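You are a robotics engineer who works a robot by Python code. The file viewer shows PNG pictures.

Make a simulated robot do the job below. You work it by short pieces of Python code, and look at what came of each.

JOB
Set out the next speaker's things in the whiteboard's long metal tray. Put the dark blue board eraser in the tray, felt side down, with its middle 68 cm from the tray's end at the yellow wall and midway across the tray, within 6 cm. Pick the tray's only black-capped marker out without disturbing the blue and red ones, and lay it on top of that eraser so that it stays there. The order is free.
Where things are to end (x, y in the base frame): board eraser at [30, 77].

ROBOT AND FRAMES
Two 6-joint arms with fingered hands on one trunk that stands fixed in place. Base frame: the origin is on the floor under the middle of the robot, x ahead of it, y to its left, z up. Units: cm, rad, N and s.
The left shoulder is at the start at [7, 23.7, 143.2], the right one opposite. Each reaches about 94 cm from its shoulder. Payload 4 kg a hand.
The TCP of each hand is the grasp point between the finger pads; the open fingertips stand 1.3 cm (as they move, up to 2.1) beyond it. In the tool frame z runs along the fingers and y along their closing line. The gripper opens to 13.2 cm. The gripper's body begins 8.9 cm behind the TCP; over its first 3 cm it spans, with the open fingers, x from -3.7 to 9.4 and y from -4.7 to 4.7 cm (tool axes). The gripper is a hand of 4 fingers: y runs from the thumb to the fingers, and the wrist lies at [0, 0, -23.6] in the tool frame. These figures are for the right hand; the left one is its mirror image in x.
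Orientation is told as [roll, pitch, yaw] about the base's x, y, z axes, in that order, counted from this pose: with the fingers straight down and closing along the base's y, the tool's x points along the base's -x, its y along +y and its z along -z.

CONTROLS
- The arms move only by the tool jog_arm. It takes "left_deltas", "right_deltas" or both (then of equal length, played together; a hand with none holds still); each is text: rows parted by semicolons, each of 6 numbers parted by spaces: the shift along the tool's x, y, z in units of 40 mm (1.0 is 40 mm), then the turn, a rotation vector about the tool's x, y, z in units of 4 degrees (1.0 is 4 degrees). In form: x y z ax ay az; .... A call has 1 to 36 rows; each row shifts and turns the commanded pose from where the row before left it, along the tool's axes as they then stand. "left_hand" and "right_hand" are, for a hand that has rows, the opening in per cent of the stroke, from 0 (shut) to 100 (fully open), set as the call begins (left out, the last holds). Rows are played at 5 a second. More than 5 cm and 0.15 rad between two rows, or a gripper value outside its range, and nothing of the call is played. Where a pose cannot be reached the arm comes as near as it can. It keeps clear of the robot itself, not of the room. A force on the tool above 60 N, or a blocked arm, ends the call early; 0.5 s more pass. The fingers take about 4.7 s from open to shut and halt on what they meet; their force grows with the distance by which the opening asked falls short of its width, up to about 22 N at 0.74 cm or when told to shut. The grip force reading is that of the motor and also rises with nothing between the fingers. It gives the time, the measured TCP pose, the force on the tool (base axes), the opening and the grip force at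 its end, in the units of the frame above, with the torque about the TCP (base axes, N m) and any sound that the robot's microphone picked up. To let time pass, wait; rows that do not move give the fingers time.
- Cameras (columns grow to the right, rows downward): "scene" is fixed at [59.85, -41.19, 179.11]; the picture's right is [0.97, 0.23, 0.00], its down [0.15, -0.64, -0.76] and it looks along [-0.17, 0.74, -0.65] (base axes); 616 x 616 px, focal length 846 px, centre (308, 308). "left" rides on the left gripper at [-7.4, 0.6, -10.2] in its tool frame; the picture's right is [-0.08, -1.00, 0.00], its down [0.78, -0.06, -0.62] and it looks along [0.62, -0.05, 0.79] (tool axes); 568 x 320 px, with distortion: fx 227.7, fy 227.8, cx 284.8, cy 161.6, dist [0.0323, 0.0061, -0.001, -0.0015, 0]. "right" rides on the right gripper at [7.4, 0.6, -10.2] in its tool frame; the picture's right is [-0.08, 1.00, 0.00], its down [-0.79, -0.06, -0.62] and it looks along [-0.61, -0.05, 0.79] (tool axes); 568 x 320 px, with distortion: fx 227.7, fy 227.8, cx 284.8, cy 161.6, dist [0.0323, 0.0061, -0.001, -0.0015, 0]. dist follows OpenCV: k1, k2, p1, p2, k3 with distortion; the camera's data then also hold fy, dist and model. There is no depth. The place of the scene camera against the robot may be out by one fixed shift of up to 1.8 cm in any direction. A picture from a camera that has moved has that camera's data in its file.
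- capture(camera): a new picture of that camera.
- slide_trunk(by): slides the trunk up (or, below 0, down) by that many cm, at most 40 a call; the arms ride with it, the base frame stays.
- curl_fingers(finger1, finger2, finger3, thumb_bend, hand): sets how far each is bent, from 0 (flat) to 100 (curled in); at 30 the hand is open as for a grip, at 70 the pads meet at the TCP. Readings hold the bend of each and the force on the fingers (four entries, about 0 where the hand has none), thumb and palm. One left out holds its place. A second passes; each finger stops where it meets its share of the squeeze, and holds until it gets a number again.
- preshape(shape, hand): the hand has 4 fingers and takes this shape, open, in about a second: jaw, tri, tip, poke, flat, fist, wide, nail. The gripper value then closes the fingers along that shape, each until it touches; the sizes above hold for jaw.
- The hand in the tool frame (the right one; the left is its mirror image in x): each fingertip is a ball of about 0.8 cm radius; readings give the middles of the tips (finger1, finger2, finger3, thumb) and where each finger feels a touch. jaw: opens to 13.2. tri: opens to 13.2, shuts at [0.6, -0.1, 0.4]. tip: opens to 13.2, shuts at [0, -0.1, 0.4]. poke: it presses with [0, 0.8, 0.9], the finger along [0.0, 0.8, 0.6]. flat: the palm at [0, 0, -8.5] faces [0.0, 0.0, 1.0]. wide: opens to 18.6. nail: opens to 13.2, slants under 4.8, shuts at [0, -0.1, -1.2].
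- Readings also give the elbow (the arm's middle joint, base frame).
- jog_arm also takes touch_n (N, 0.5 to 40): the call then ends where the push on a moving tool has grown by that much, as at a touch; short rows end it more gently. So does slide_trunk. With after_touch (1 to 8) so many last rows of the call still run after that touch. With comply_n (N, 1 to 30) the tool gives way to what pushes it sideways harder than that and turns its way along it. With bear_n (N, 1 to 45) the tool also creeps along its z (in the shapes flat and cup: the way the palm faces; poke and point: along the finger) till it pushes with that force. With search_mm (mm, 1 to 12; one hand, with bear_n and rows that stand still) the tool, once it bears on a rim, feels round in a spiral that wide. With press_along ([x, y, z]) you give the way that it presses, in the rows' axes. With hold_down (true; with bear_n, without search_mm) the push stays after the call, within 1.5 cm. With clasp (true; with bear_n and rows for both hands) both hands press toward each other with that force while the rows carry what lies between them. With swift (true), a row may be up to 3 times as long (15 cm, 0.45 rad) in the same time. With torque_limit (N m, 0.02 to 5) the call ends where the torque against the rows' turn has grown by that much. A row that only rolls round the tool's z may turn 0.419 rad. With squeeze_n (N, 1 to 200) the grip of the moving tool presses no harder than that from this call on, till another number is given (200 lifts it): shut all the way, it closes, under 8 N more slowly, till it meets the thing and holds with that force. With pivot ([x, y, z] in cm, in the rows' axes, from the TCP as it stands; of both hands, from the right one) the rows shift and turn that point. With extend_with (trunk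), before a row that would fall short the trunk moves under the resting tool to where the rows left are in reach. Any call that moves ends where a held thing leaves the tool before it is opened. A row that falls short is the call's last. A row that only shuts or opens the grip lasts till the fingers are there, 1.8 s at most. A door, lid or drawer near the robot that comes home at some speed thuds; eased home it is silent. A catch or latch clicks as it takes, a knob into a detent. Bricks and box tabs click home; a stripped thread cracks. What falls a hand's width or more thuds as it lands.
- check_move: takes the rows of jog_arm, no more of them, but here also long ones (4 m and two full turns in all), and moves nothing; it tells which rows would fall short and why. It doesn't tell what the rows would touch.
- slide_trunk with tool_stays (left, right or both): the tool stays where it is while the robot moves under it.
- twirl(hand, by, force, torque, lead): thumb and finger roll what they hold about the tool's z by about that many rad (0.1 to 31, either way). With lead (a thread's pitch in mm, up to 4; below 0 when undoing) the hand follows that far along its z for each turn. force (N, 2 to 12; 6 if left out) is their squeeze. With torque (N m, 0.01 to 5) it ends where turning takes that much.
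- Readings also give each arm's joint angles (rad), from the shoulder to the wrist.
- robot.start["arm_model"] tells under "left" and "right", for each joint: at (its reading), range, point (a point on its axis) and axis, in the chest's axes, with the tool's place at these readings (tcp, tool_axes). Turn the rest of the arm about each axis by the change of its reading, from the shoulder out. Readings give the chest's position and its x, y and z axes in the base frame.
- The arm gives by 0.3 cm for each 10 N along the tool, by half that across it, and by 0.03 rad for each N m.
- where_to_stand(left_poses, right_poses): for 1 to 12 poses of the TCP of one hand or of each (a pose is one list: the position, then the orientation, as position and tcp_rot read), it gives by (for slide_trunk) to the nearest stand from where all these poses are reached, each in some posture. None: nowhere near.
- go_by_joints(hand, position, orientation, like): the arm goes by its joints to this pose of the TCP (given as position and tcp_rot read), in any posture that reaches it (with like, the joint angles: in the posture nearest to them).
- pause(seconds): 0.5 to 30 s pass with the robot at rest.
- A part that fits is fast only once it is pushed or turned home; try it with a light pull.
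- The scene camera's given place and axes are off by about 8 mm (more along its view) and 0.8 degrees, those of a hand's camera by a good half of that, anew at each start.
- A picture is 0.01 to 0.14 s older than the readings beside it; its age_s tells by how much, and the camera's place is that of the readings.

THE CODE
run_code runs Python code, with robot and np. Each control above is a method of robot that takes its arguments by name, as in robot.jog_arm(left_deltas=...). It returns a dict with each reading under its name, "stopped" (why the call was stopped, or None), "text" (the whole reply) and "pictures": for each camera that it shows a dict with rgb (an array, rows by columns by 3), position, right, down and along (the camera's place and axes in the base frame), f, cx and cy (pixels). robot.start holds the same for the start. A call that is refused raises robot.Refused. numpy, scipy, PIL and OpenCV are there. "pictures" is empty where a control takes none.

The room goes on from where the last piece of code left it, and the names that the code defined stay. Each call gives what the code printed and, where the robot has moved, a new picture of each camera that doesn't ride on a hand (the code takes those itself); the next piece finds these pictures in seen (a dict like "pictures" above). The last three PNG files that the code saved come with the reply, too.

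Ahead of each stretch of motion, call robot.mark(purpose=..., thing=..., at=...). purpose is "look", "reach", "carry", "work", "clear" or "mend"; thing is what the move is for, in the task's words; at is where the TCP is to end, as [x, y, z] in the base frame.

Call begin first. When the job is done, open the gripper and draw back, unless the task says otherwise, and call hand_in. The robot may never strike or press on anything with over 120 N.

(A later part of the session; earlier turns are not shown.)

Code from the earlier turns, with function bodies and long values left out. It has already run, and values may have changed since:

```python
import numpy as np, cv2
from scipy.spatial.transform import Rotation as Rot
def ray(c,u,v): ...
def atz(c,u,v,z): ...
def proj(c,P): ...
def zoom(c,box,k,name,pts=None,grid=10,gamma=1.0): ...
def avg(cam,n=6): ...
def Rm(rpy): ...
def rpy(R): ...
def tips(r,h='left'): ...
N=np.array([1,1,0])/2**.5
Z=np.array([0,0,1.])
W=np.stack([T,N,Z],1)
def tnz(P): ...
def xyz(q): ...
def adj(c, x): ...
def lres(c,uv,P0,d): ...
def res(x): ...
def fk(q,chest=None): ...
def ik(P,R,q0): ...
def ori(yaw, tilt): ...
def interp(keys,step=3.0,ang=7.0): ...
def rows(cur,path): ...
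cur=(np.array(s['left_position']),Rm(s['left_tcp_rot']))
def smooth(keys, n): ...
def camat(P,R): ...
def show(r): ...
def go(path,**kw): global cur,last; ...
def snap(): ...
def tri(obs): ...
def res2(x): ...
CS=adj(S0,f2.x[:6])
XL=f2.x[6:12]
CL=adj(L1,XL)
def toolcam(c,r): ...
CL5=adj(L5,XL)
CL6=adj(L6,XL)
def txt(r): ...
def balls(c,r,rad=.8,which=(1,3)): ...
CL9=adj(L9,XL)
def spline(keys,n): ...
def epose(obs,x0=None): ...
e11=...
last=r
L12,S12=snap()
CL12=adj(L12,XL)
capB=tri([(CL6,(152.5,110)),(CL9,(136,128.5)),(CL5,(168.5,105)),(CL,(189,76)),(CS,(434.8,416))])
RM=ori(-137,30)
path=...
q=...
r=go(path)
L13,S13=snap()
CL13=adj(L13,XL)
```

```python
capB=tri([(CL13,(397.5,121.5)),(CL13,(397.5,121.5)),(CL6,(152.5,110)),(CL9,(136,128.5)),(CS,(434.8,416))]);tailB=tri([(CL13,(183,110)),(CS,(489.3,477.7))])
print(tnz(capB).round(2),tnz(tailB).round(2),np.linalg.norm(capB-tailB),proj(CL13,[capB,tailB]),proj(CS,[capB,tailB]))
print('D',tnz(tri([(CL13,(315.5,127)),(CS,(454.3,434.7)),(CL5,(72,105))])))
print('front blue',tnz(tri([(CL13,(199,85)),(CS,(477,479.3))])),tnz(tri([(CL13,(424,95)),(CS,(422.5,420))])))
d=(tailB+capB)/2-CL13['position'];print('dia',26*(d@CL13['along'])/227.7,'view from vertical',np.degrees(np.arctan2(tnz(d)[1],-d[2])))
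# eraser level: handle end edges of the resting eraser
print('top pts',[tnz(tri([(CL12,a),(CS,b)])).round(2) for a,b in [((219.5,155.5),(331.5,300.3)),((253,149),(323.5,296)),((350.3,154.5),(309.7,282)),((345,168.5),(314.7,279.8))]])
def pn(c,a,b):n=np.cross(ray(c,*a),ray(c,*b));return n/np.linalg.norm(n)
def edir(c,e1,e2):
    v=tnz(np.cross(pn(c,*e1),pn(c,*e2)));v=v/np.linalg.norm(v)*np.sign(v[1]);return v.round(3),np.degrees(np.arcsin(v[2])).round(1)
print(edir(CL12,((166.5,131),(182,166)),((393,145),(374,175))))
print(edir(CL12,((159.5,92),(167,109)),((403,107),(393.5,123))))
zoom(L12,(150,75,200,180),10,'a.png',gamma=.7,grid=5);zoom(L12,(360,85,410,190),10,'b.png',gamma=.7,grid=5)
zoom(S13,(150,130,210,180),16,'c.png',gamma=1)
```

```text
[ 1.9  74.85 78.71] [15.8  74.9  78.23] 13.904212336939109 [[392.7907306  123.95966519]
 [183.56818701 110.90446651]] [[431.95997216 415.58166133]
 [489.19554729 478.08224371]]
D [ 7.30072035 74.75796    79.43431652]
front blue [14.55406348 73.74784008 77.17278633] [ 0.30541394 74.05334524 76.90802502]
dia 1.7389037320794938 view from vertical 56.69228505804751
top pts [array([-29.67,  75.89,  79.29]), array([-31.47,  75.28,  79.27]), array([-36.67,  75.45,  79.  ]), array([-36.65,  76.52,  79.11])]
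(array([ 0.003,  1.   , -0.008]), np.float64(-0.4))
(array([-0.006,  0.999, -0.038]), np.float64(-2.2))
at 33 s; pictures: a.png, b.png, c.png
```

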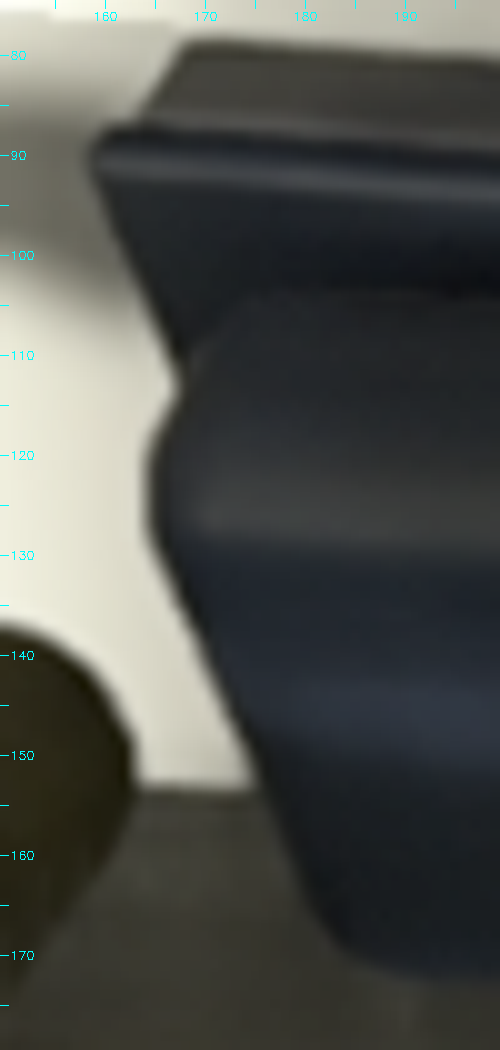

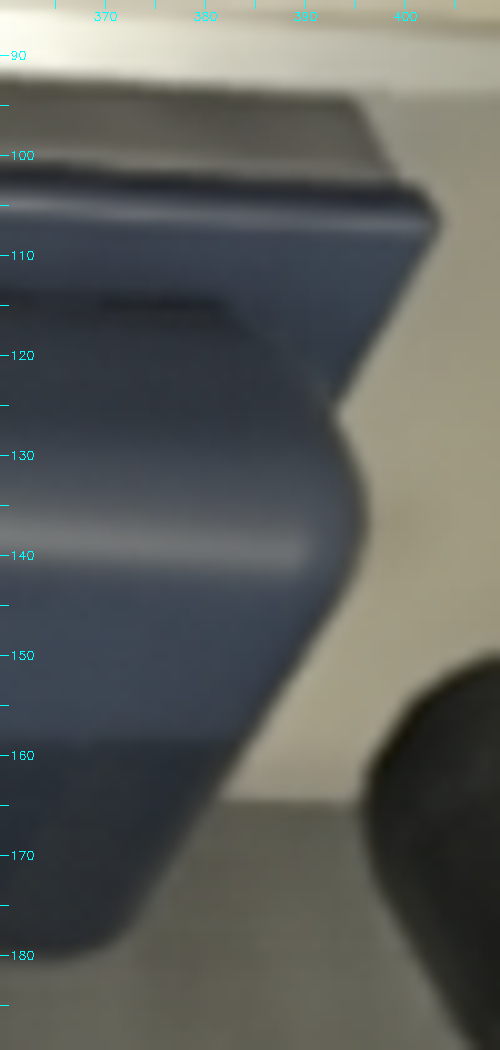

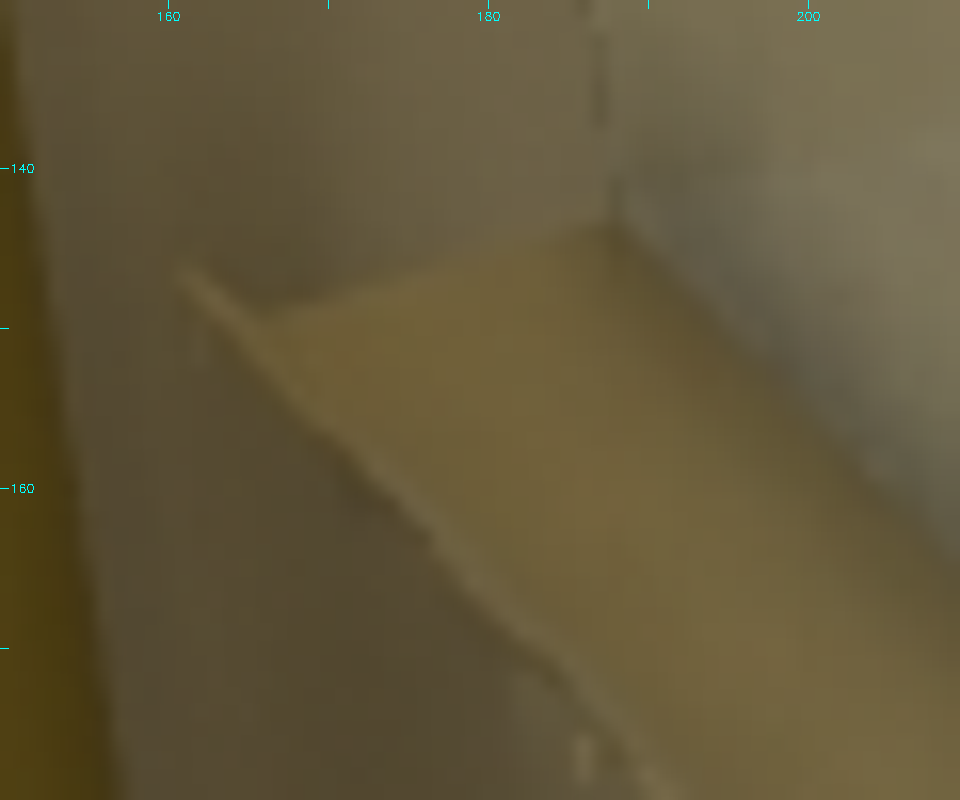

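```python
capB=tri([(CL13,(393.5,121.5)),(CL13,(393.5,121.5)),(CL6,(152.5,110)),(CL9,(136,128.5)),(CS,(434.8,416))]);tailB=tri([(CL13,(185.5,110.3)),(CS,(489.3,477.7))])
print(tnz(capB).round(2),tnz(tailB).round(2))
RM=ori(-136.2,30)
path=spline([(0,cur[0],cur[1]),(1,xyz([9.0,74.45,80.6]),RM),(2,xyz([8.95,74.75,79.0]),RM)],8)
r=go(path+[path[-1]],touch_n=2);txt(r);print(tnz(tips(r)).round(2))
L14,S14=snap();CL14=adj(L14,XL)
Pm=np.array(r['left_position']);A=Rm(r['left_tcp_rot'])
zoom(L14,(0,0,568,320),2.5,'a.png',grid=20,gamma=.7,pts=balls(CL14,r))
zoom(L14,(80,90,490,220),3.5,'b.png',gamma=.7,pts=proj(CL14,[Pm+A@[0,6.9,.43],Pm+A@[0,-6.9,.4],capB,tailB]))
zoom(S14,(420,420,540,540),9,'c.png',gamma=.6,grid=10)
```

```text
[ 2.   74.96 78.61] [15.72 75.01 78.13]
stopped None | tnz [ 9.02 74.73 78.86] rot [-0.019, 0.528, -2.385] F(tnz) [-0.2  0.5  0.3] open 17.55 grip 0.1 ff [0.1, 0.0, 0.0, 0.0, 0.0, 0.1] q [0.26, 0.26, 0.0, 1.047, -0.136, -0.93, -0.766]
time_s: 35.0
left_position: [59.22, 46.46, 78.86]
left_tcp_rot: [-0.019, 0.528, -2.385]
left_wrist_force: [0.2, 0.5, 0.3]
left_moment: [0.0, 0.02, 0.01]
left_opening: 17.55
left_grip_force: 0.1
left_shape: fingers
left_bend: [3.0, 19.0, 3.0, 20.0]
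left_finger forces: [0.1, 0.0, 0.0, 0.0, 0.0, 0.1]
left_fingertips: [[-2.35, 10.1, -1.2], [-0.01, 8.56, 0.01], [2.21, 10.06, -1.11], [0.0, -8.86, -0.27]]
left_joint angles: [0.26, 0.26, 0.0, 1.047, -0.136, -0.93, -0.766]
left_elbow: [18.94, 32.84, 110.82]
left joints allow a turn about the tool's z of: [2.094, -3.665]
[[19.07 71.9  78.55]
 [17.58 74.56 78.71]
 [19.14 75.88 80.77]
 [ 0.17 74.76 79.24]]
at 35 s; pictures: scene, a.png, b.png, c.png
```

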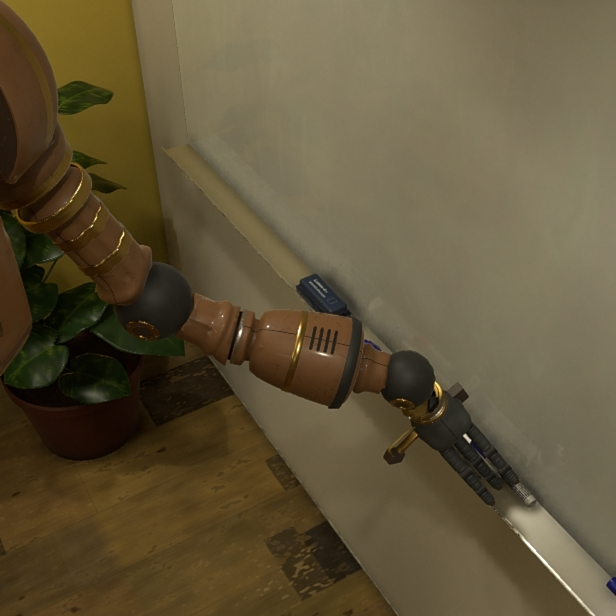

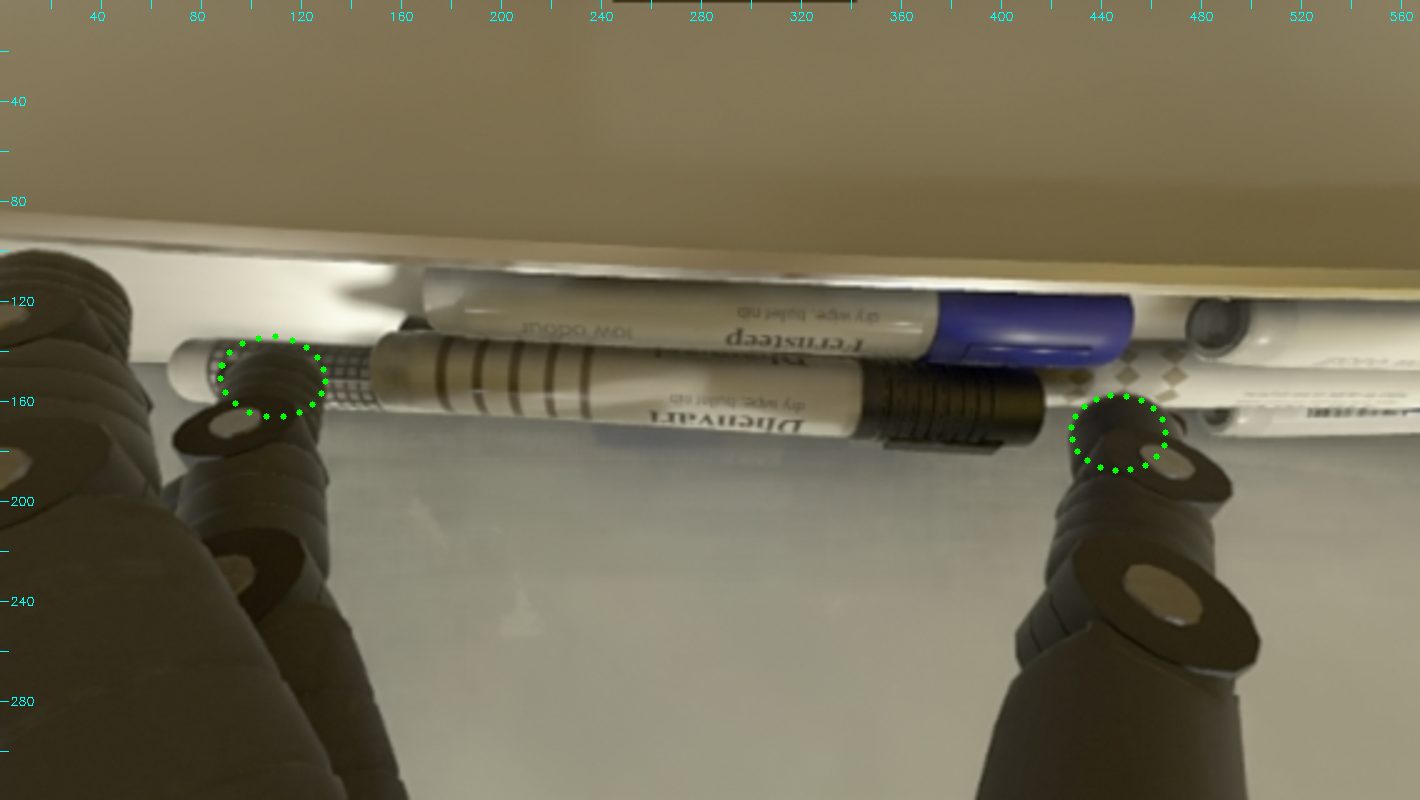

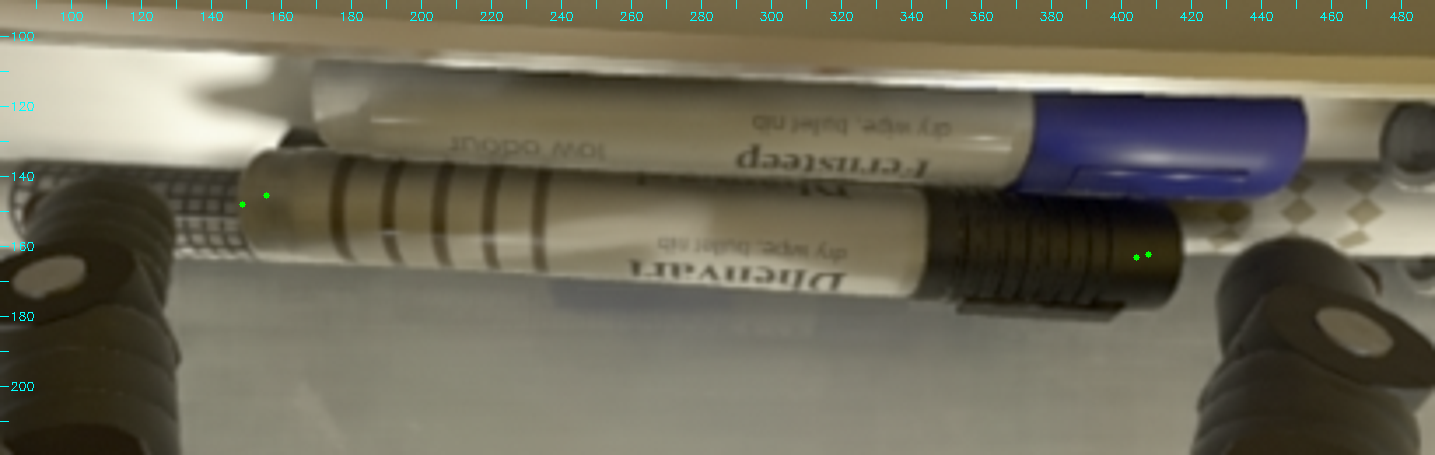

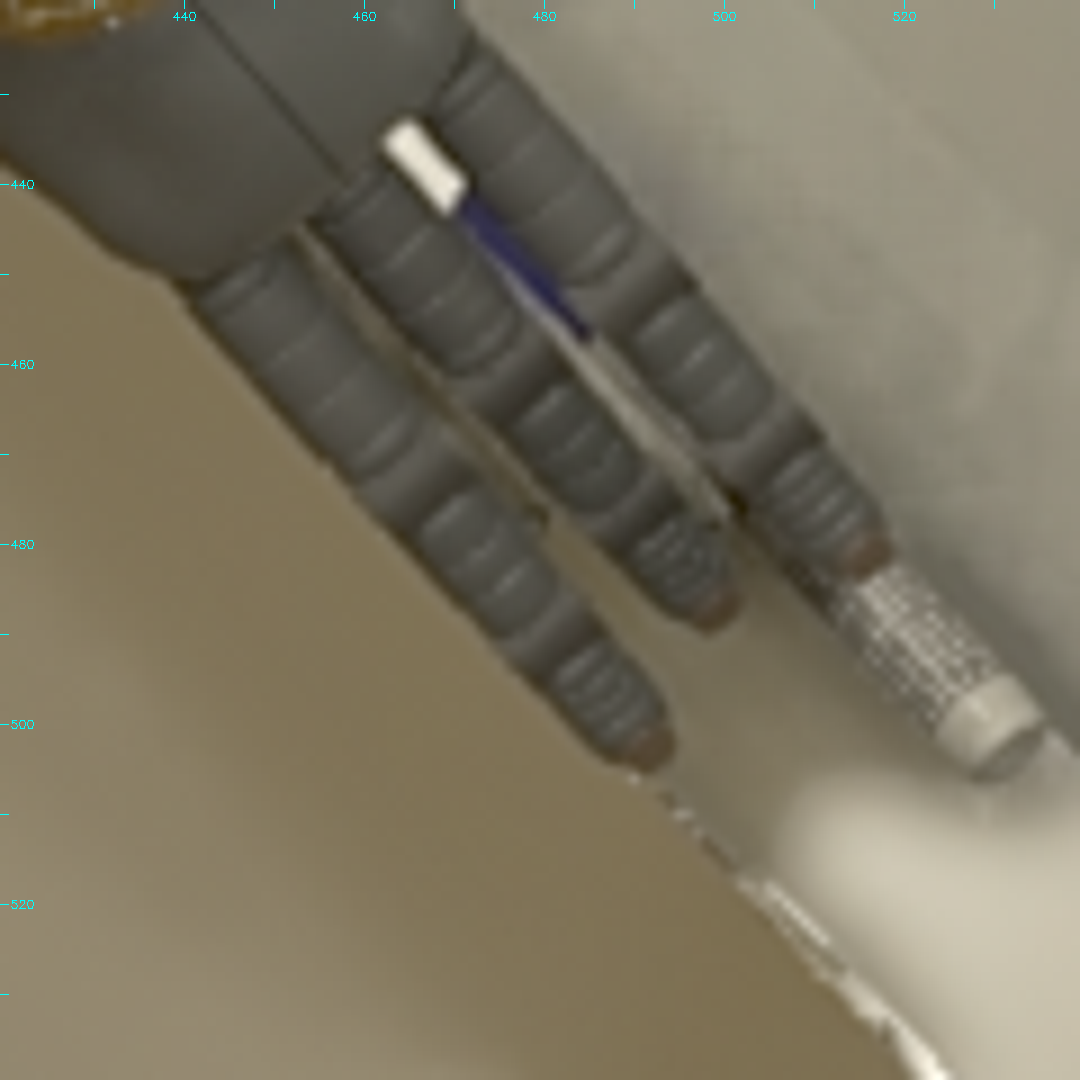

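```python
r=robot.curl_fingers(finger2=35,thumb_bend=36,hand='left');last=r;txt(r);print(tnz(tips(r)).round(2))
L15,S15=snap();CL15=adj(L15,XL)
zoom(L15,(0,0,568,320),2.5,'a.png',grid=20,gamma=.7,pts=balls(CL15,r))
```

```text
time_s: 36.3
left_position: [59.23, 46.45, 78.87]
left_tcp_rot: [-0.019, 0.528, -2.385]
left_wrist_force: [-0.6, -0.1, -0.1]
left_mean force: [0.18, 0.04, 0.02]
left_moment: [-0.01, 0.0, -0.01]
left_opening: 17.11
left_grip_force: 0.1
left_shape: fingers
left_bend: [3.0, 24.0, 2.0, 31.0]
left_finger forces: [0.0, 0.0, 0.0, 0.0, 0.1, 0.0]
left_fingertips: [[-2.35, 10.1, -1.2], [0.08, 8.01, 0.14], [2.27, 10.2, -1.18], [0.02, -8.34, -0.12]]
left_joint angles: [0.258, 0.26, 0.0, 1.047, -0.136, -0.932, -0.766]
left_elbow: [18.94, 32.84, 110.82]
[[19.08 71.9  78.56]
 [17.05 74.71 78.66]
 [19.3  75.9  80.87]
 [ 0.7  74.84 79.12]]
at 36 s; pictures: scene, a.png
```

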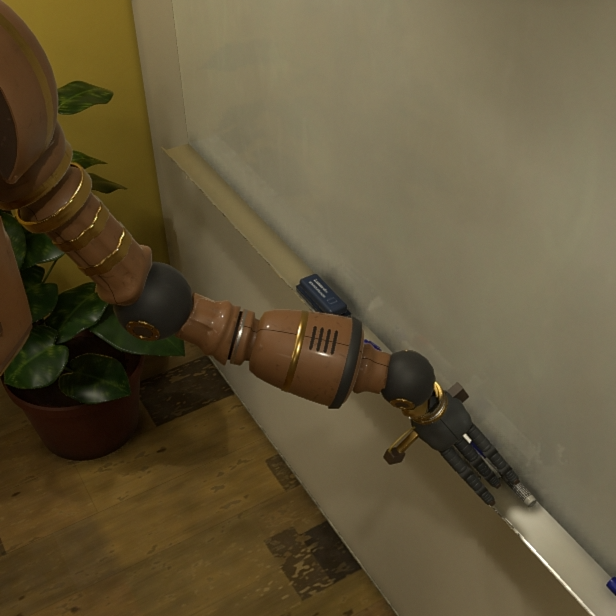

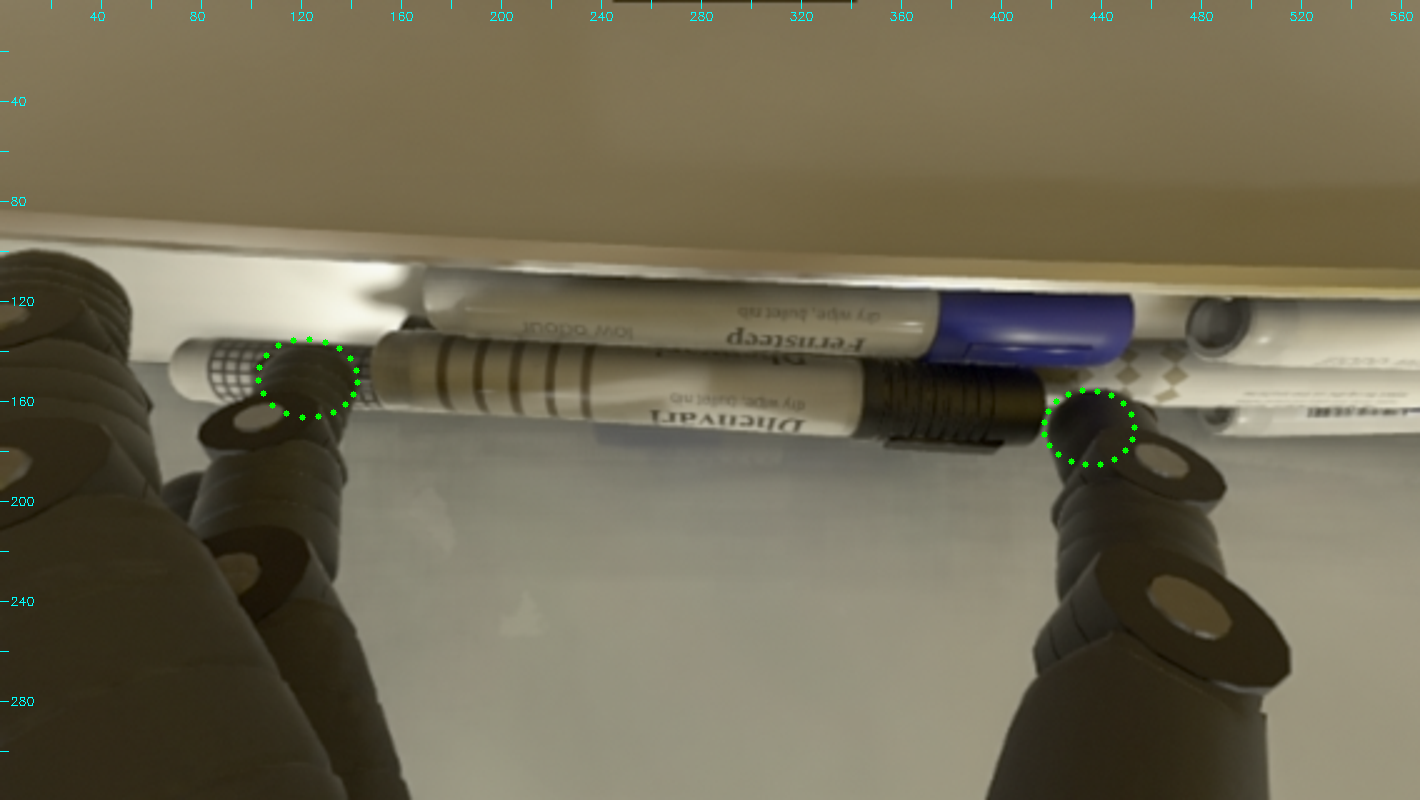

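```python
r=robot.pause(seconds=1.5);last=r;txt(r);print(tnz(tips(r)).round(2))
L15,S15=snap();CL15=adj(L15,XL)
zoom(L15,(0,0,568,320),2.5,'a.png',grid=20,gamma=.7,pts=balls(CL15,r))
```

```text
time_s: 37.8
left_position: [59.24, 46.45, 78.88]
left_tcp_rot: [-0.018, 0.525, -2.383]
left_wrist_force: [-0.1, -0.3, 0.2]
left_mean force: [-0.22, -0.24, 0.01]
left_moment: [0.0, 0.0, -0.02]
left_opening: 16.9
left_grip_force: 1.5
left_shape: fingers
left_bend: [3.0, 31.0, 2.0, 32.0]
left_finger forces: [0.0, 1.3, 0.1, 0.1, 1.2, 0.0]
left_fingertips: [[-2.35, 10.1, -1.2], [0.0, 7.34, 0.5], [2.27, 10.2, -1.18], [-0.04, -8.13, -0.1]]
left_touch: [-, [-0.03, 6.52, 0.0], -, [-0.02, -7.18, -0.4]]
left_joint angles: [0.258, 0.26, 0.0, 1.047, -0.136, -0.932, -0.766]
left_elbow: [18.94, 32.84, 110.82]
[[19.09 71.92 78.58]
 [16.38 74.85 78.33]
 [19.3  75.92 80.88]
 [ 0.92 74.79 79.07]]
at 38 s; pictures: scene, a.png
```

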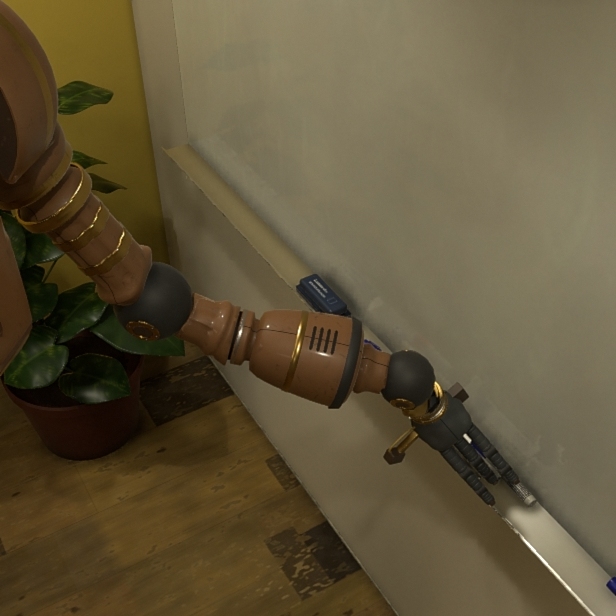

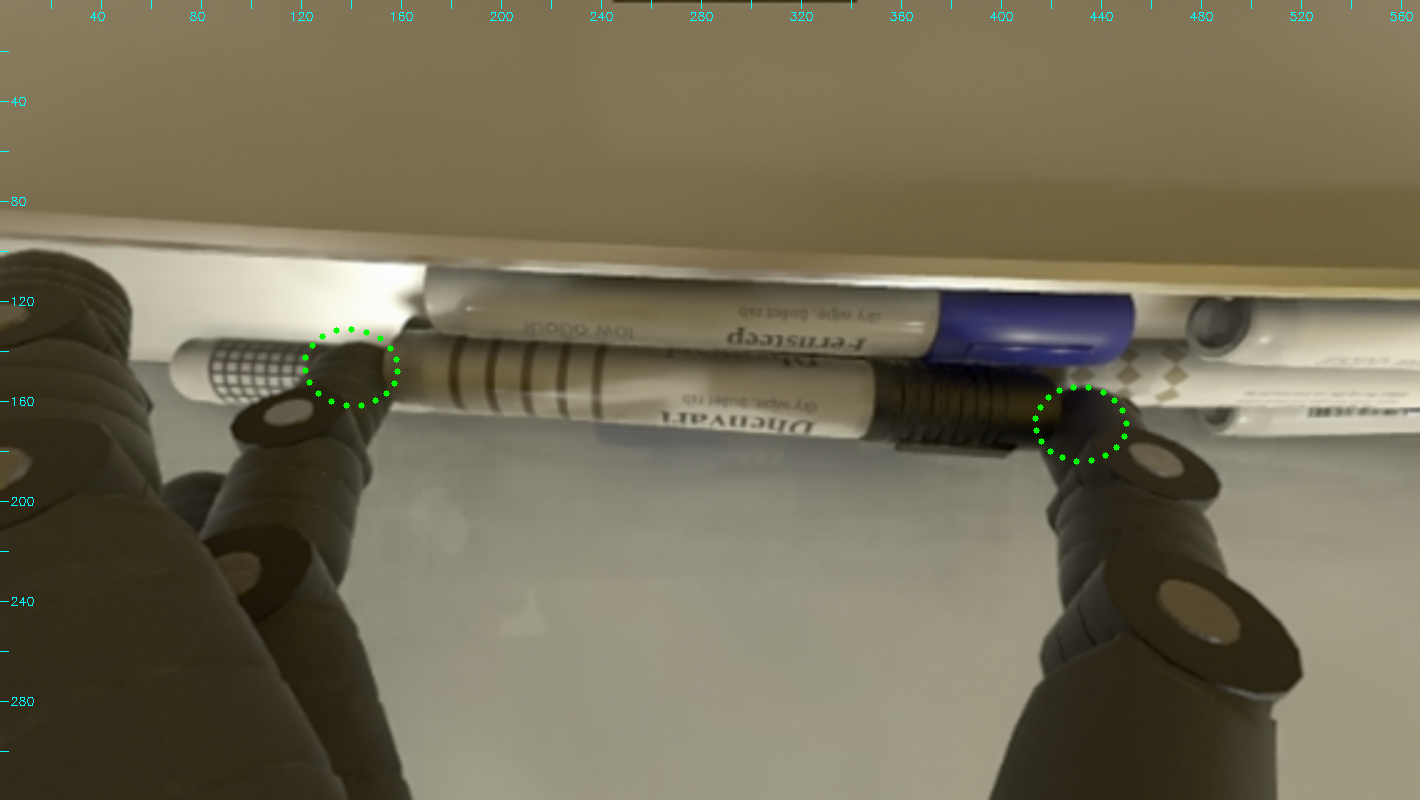

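```python
robot.mark(purpose='carry',thing='black-capped marker',at=xyz([-32.7,75.7,80.5]).round(1).tolist())
r=go([(cur[0]+Z*h,RM) for h in (.1,.3,.6,.9,1.2)]);txt(r);print(tnz(tips(r)).round(2))
L16,S16=snap();CL16=adj(L16,XL)
zoom(L16,(0,0,568,320),2.5,'a.png',grid=20,gamma=.7)
zoom(L16,(370,120,500,220),8,'b.png',gamma=.45)
zoom(L16,(80,100,210,200),8,'c.png',gamma=.45)
```

```text
stopped None | tnz [ 8.95 74.56 80.01] rot [-0.02, 0.527, -2.384] F(tnz) [ 0.4 -0.2 -0.3] open 16.93 grip 1.3 ff [0.0, 1.2, 0.0, 0.1, 1.3, 0.0] q [0.243, 0.269, 0.0, 1.103, -0.122, -0.972, -0.773]
time_s: 39.4
left_position: [59.05, 46.39, 80.01]
left_tcp_rot: [-0.02, 0.527, -2.384]
left_wrist_force: [0.1, -0.4, -0.3]
left_moment: [0.0, -0.01, 0.02]
left_opening: 16.93
left_grip_force: 1.3
left_shape: fingers
left_bend: [3.0, 31.0, 2.0, 32.0]
left_finger forces: [0.0, 1.2, 0.0, 0.1, 1.3, 0.0]
left_fingertips: [[-2.35, 10.1, -1.2], [0.03, 7.29, 0.39], [2.27, 10.2, -1.18], [0.02, -8.09, 0.04]]
left_touch: [-, [0.04, 6.61, -0.1], -, [-0.02, -7.06, -0.39]]
left_joint angles: [0.243, 0.269, 0.0, 1.103, -0.122, -0.972, -0.773]
left_elbow: [18.39, 33.42, 110.73]
left joints allow a turn about the tool's z of: [2.094, -3.665]
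[[19.   71.74 79.69]
 [16.24 74.65 79.56]
 [19.21 75.74 82.  ]
 [ 0.86 74.74 80.13]]
at 39 s; pictures: scene, a.png, b.png, c.png
```

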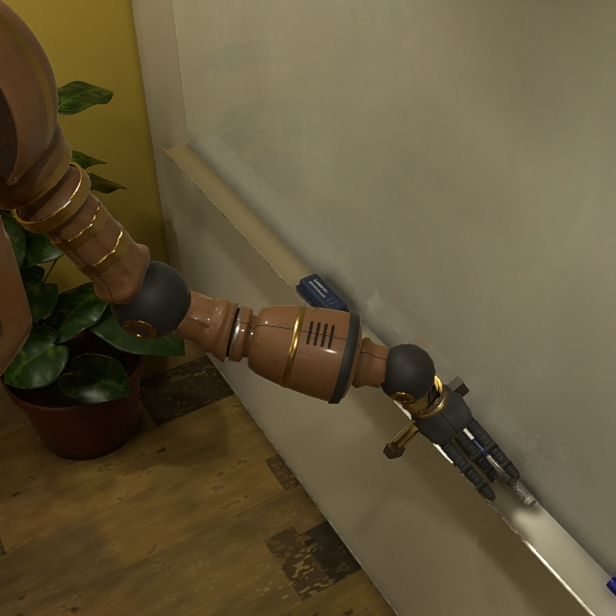

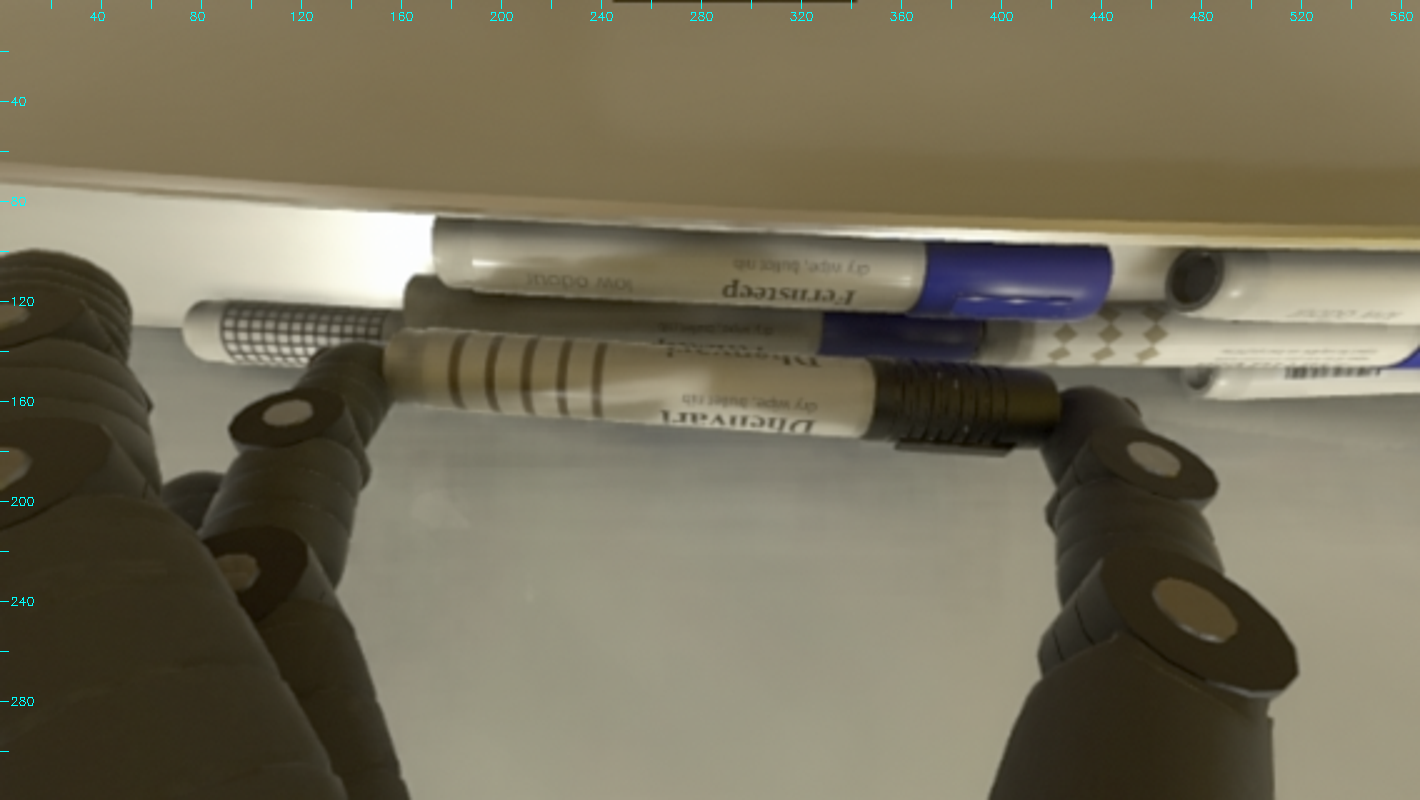

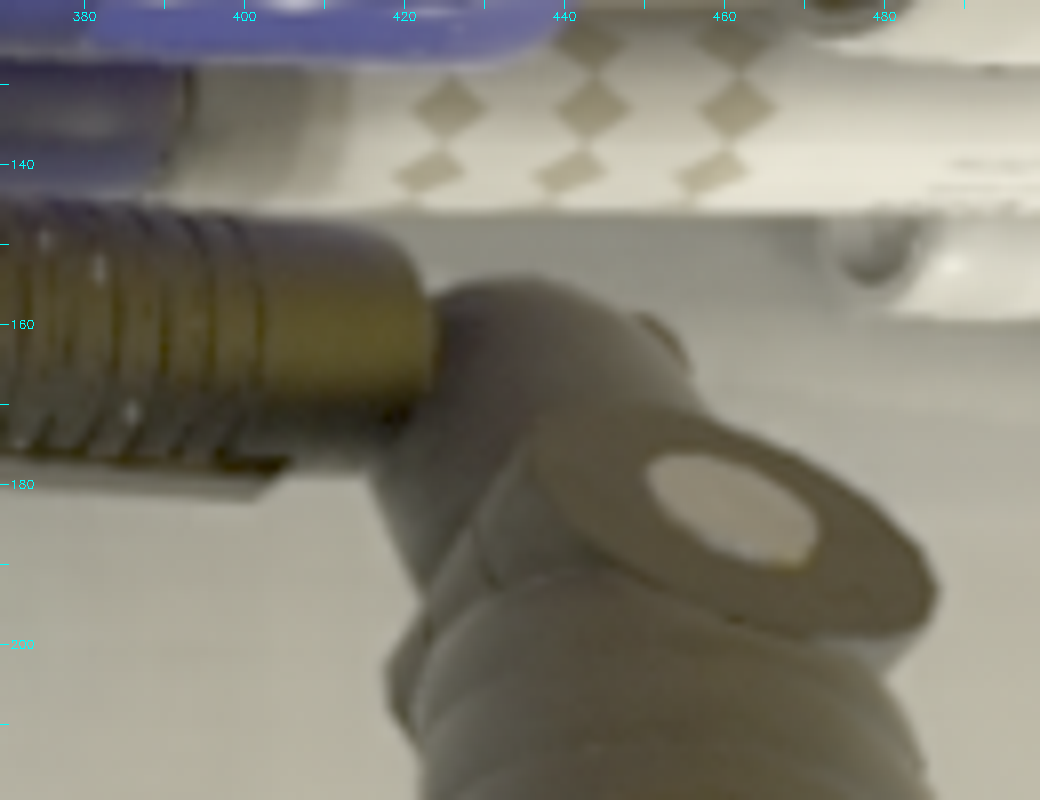

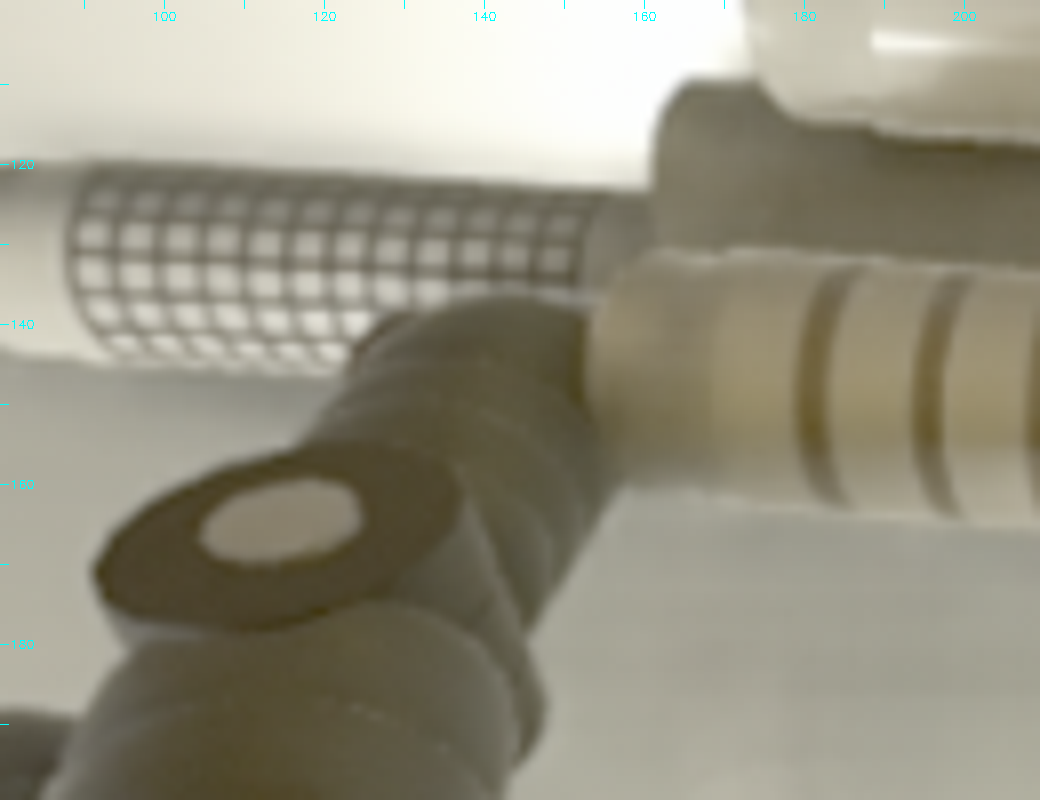

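```python
RQ=Rot.from_rotvec(N*np.radians(-1.0)).as_matrix()@ori(-135.3,12)
print((RQ.T@W).round(3))
print('eraser top edges',[tnz(atz(CL12,*uv,79.1)).round(2) for uv in [(200,128.5),(200,172),(360,138),(360,180)]],[tnz(atz(CS,*uv,79.1)).round(2) for uv in [(303,283),(320,300.5),(318,275),(339,297)]])
path=spline([(0,cur[0],cur[1]),(3,xyz([7.8,75.1,82.2]),ori(-136,29)),(13,xyz([-12,75.4,83]),ori(-135.6,20)),(22,xyz([-30,75.55,82.6]),RQ),(24.5,xyz([-32.6,75.6,81.7]),RQ)],30)
c=robot.check_move(left_deltas=rows(cur,path))['text'];print(c)
if c.startswith('every'):
    r=go(path);txt(r);print(tnz(tips(r)).round(2))
    L17,S17=snap();CL17=adj(L17,XL)
    zoom(L17,(0,0,568,320),2.5,'a.png',grid=20,gamma=.7)
    zoom(L17,(120,50,460,200),4,'b.png',gamma=.6)
    zoom(S17,(270,240,380,350),10,'c.png',gamma=.6)
```

```text
[[ 0.002  0.978  0.208]
 [ 1.    -0.005  0.016]
 [ 0.017  0.208 -0.978]]
eraser top edges [array([-28.96,  74.26,  79.1 ]), array([-28.22,  77.77,  79.1 ]), array([-36.81,  74.22,  79.1 ]), array([-37.95,  77.7 ,  79.1 ])] [array([-36.84,  74.06,  79.1 ]), array([-30.87,  74.15,  79.1 ]), array([-37.45,  77.71,  79.1 ]), array([-29.91,  77.64,  79.1 ])]
every row is in reach
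left fingertips at the last pose, as now bent (base frame): [[35.7, 67.4, 82.5], [35.6, 71.2, 81.4], [38.9, 70.5, 83.5], [24.6, 82.1, 81.6]]
stopped None | tnz [-32.53  75.41  81.66] rot [0.012, 0.22, -2.359] F(tnz) [0.  0.3 0.5] open 16.86 grip 1.2 ff [0.0, 0.9, 0.0, 0.0, 0.8, 0.1] q [-0.26, 0.991, 0.0, 0.929, 1.22, -0.805, -1.401]
time_s: 45.9
left_position: [30.32, 76.33, 81.66]
left_tcp_rot: [0.012, 0.22, -2.359]
left_wrist_force: [0.2, 0.2, 0.5]
left_moment: [-0.01, -0.02, 0.01]
left_opening: 16.86
left_grip_force: 1.2
left_shape: fingers
left_bend: [3.0, 31.0, 2.0, 32.0]
left_finger forces: [0.0, 0.9, 0.0, 0.0, 0.8, 0.1]
left_fingertips: [[-2.35, 10.1, -1.2], [0.03, 7.29, 0.39], [2.27, 10.2, -1.18], [0.02, -8.09, 0.04]]
left_touch: [-, [-0.06, 6.6, 0.05], -, [0.03, -7.18, -0.39]]
left_joint angles: [-0.26, 0.991, 0.0, 0.929, 1.22, -0.805, -1.401]
left_elbow: [4.83, 53.69, 123.51]
left joints allow a turn about the tool's z of: [1.571, -4.363]
[[-22.46  72.8   82.44]
 [-25.24  75.49  81.37]
 [-22.34  77.32  83.43]
 [-40.62  75.49  81.53]]
at 46 s; pictures: scene, a.png, b.png, c.png
```

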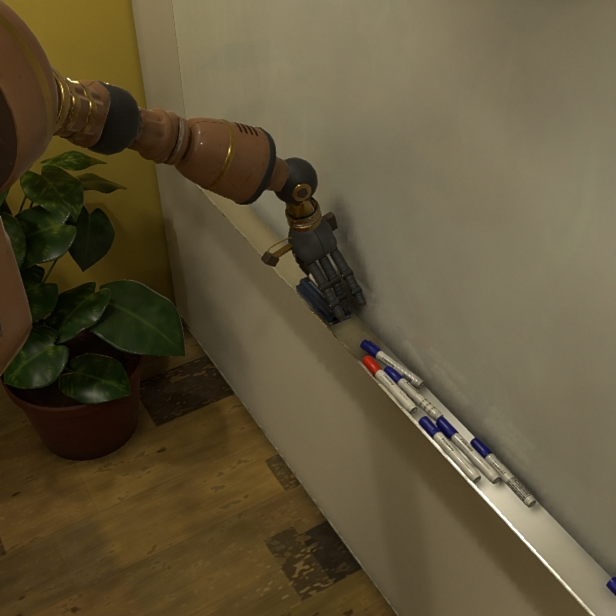

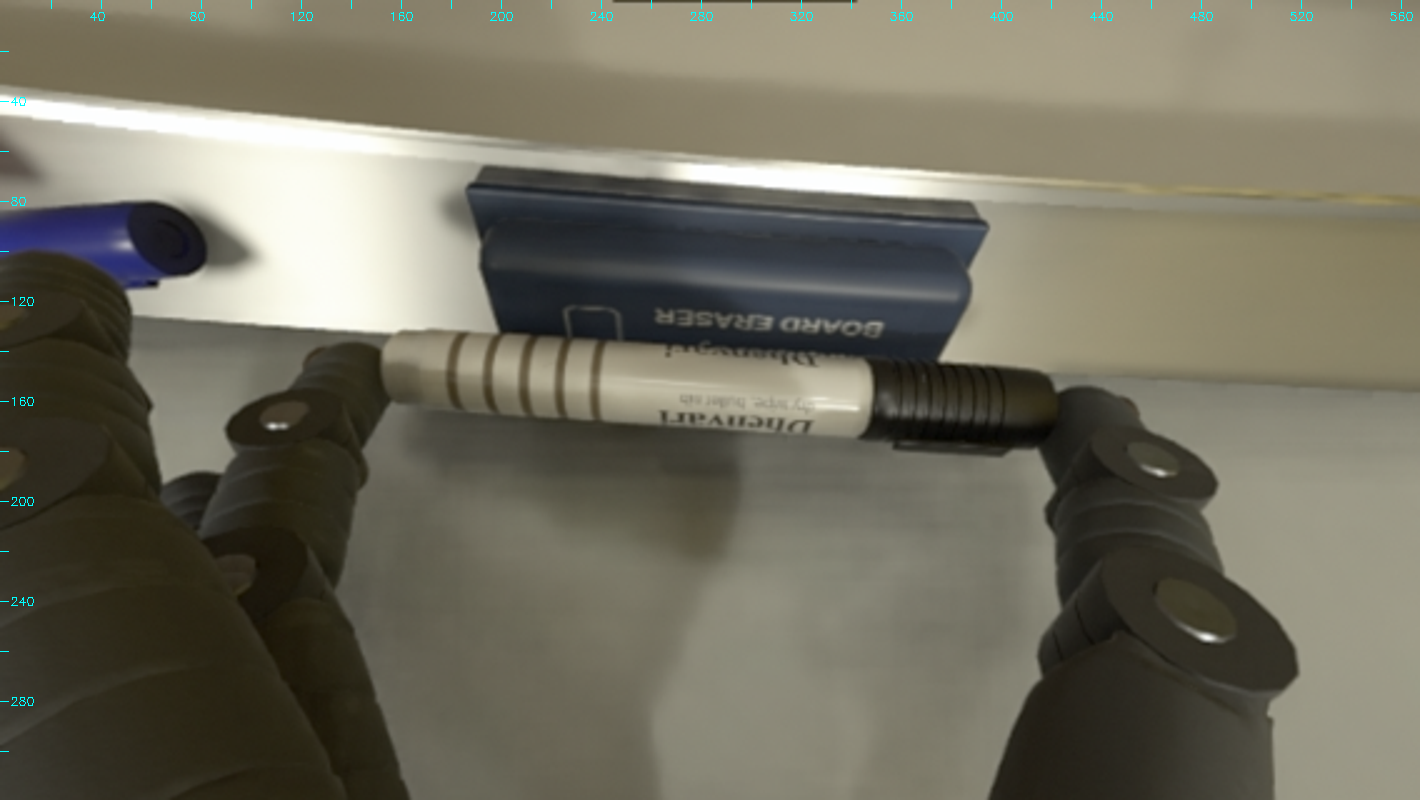

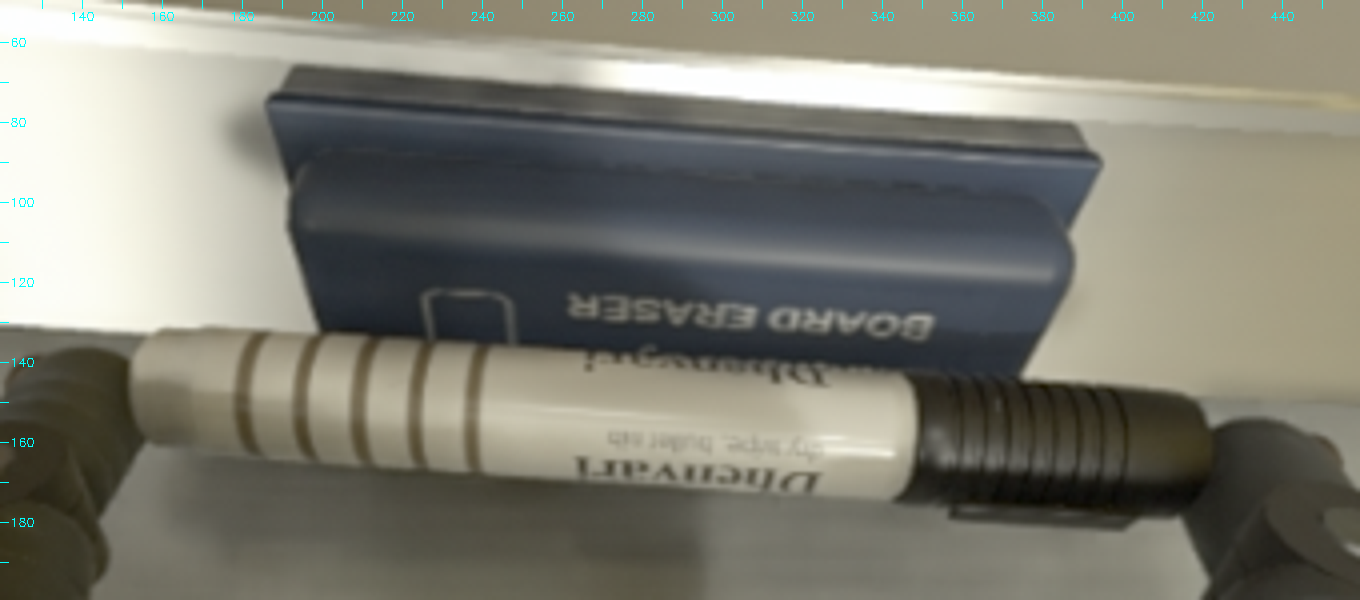

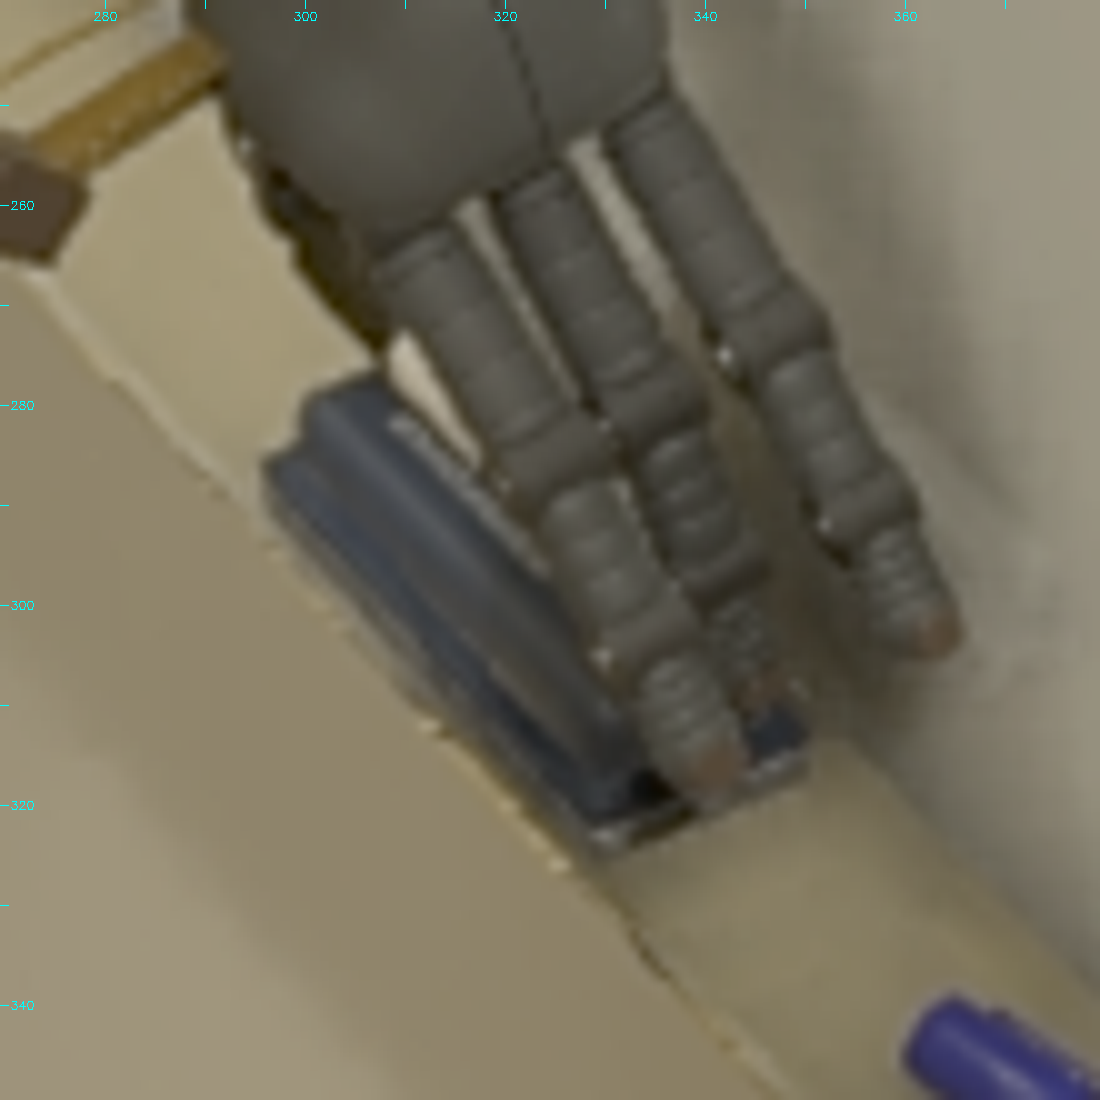

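```python
print([tnz(tri([(CL17,a),(CL12,b),(CS,c)])).round(2) for a,b,c in [((348.5,131),(350.3,154.5),(309.7,282)),((264.5,126),(253,149),(323.5,296))]])
r=go([(xyz([-32.6,75.66,z]),RQ) for z in (81.45,81.15,80.9,80.72,80.6,80.55)],touch_n=2);txt(r);print(tnz(tips(r)).round(2))
L18,S18=snap();CL18=adj(L18,XL)
zoom(L18,(120,50,460,200),4,'b.png',gamma=.6)
zoom(S18,(270,240,380,350),10,'c.png',gamma=.6)
def shift(a,b,box):
    x0,y0,x1,y1=box;g=lambda c:cv2.resize(c['rgb'].mean(2).astype(np.float32),None,fx=4,fy=4,interpolation=cv2.INTER_CUBIC)
    A,B=g(a),g(b);t=A[4*y0:4*y1,4*x0:4*x1];m=cv2.matchTemplate(B[4*y0-32:4*y1+32,4*x0-24:4*x1+24],t,cv2.TM_CCOEFF_NORMED);_,v,_,l=cv2.minMaxLoc(m);return (l[0]-24)/4,(l[1]-32)/4,round(v,2)
for bx in [(175,134,245,164),(260,158,330,172),(335,145,400,176)]:print(shift(L16,L17,bx),shift(L17,L18,bx))
```

```text
[array([-36.7 ,  75.47,  78.98]), array([-31.48,  75.29,  79.26])]
stopped None | tnz [-32.4   75.52  80.53] rot [0.012, 0.22, -2.359] F(tnz) [-0.9 -0.2  1.5] open 16.86 grip 1.2 ff [0.0, 1.1, 0.0, 0.0, 1.2, 0.0] q [-0.204, 0.956, 0.0, 0.866, 1.196, -0.806, -1.449]
time_s: 47.4
left_position: [30.49, 76.31, 80.53]
left_tcp_rot: [0.012, 0.22, -2.359]
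left_wrist_force: [-0.8, 0.5, 1.5]
left_moment: [0.02, 0.0, 0.0]
left_opening: 16.86
left_grip_force: 1.2
left_shape: fingers
left_bend: [3.0, 31.0, 2.0, 32.0]
left_finger forces: [0.0, 1.1, 0.0, 0.0, 1.2, 0.0]
left_fingertips: [[-2.35, 10.1, -1.2], [0.03, 7.29, 0.39], [2.27, 10.2, -1.18], [0.02, -8.09, 0.04]]
left_touch: [-, [-0.1, 6.55, -0.22], -, [-0.02, -7.1, -0.51]]
left_joint angles: [-0.204, 0.956, 0.0, 0.866, 1.196, -0.806, -1.449]
left_elbow: [6.3, 53.12, 122.31]
left joints allow a turn about the tool's z of: [1.571, -4.363]
[[-22.32  72.91  81.31]
 [-25.11  75.59  80.24]
 [-22.21  77.42  82.3 ]
 [-40.49  75.59  80.4 ]]
(-0.5, -2.5, 0.54) (-0.5, 2.0, 0.98)
(-5.25, -8.0, 0.28) (0.25, 1.75, 0.98)
(-1.0, -0.5, 0.86) (0.5, 1.25, 0.99)
at 47 s; pictures: scene, b.png, c.png
```

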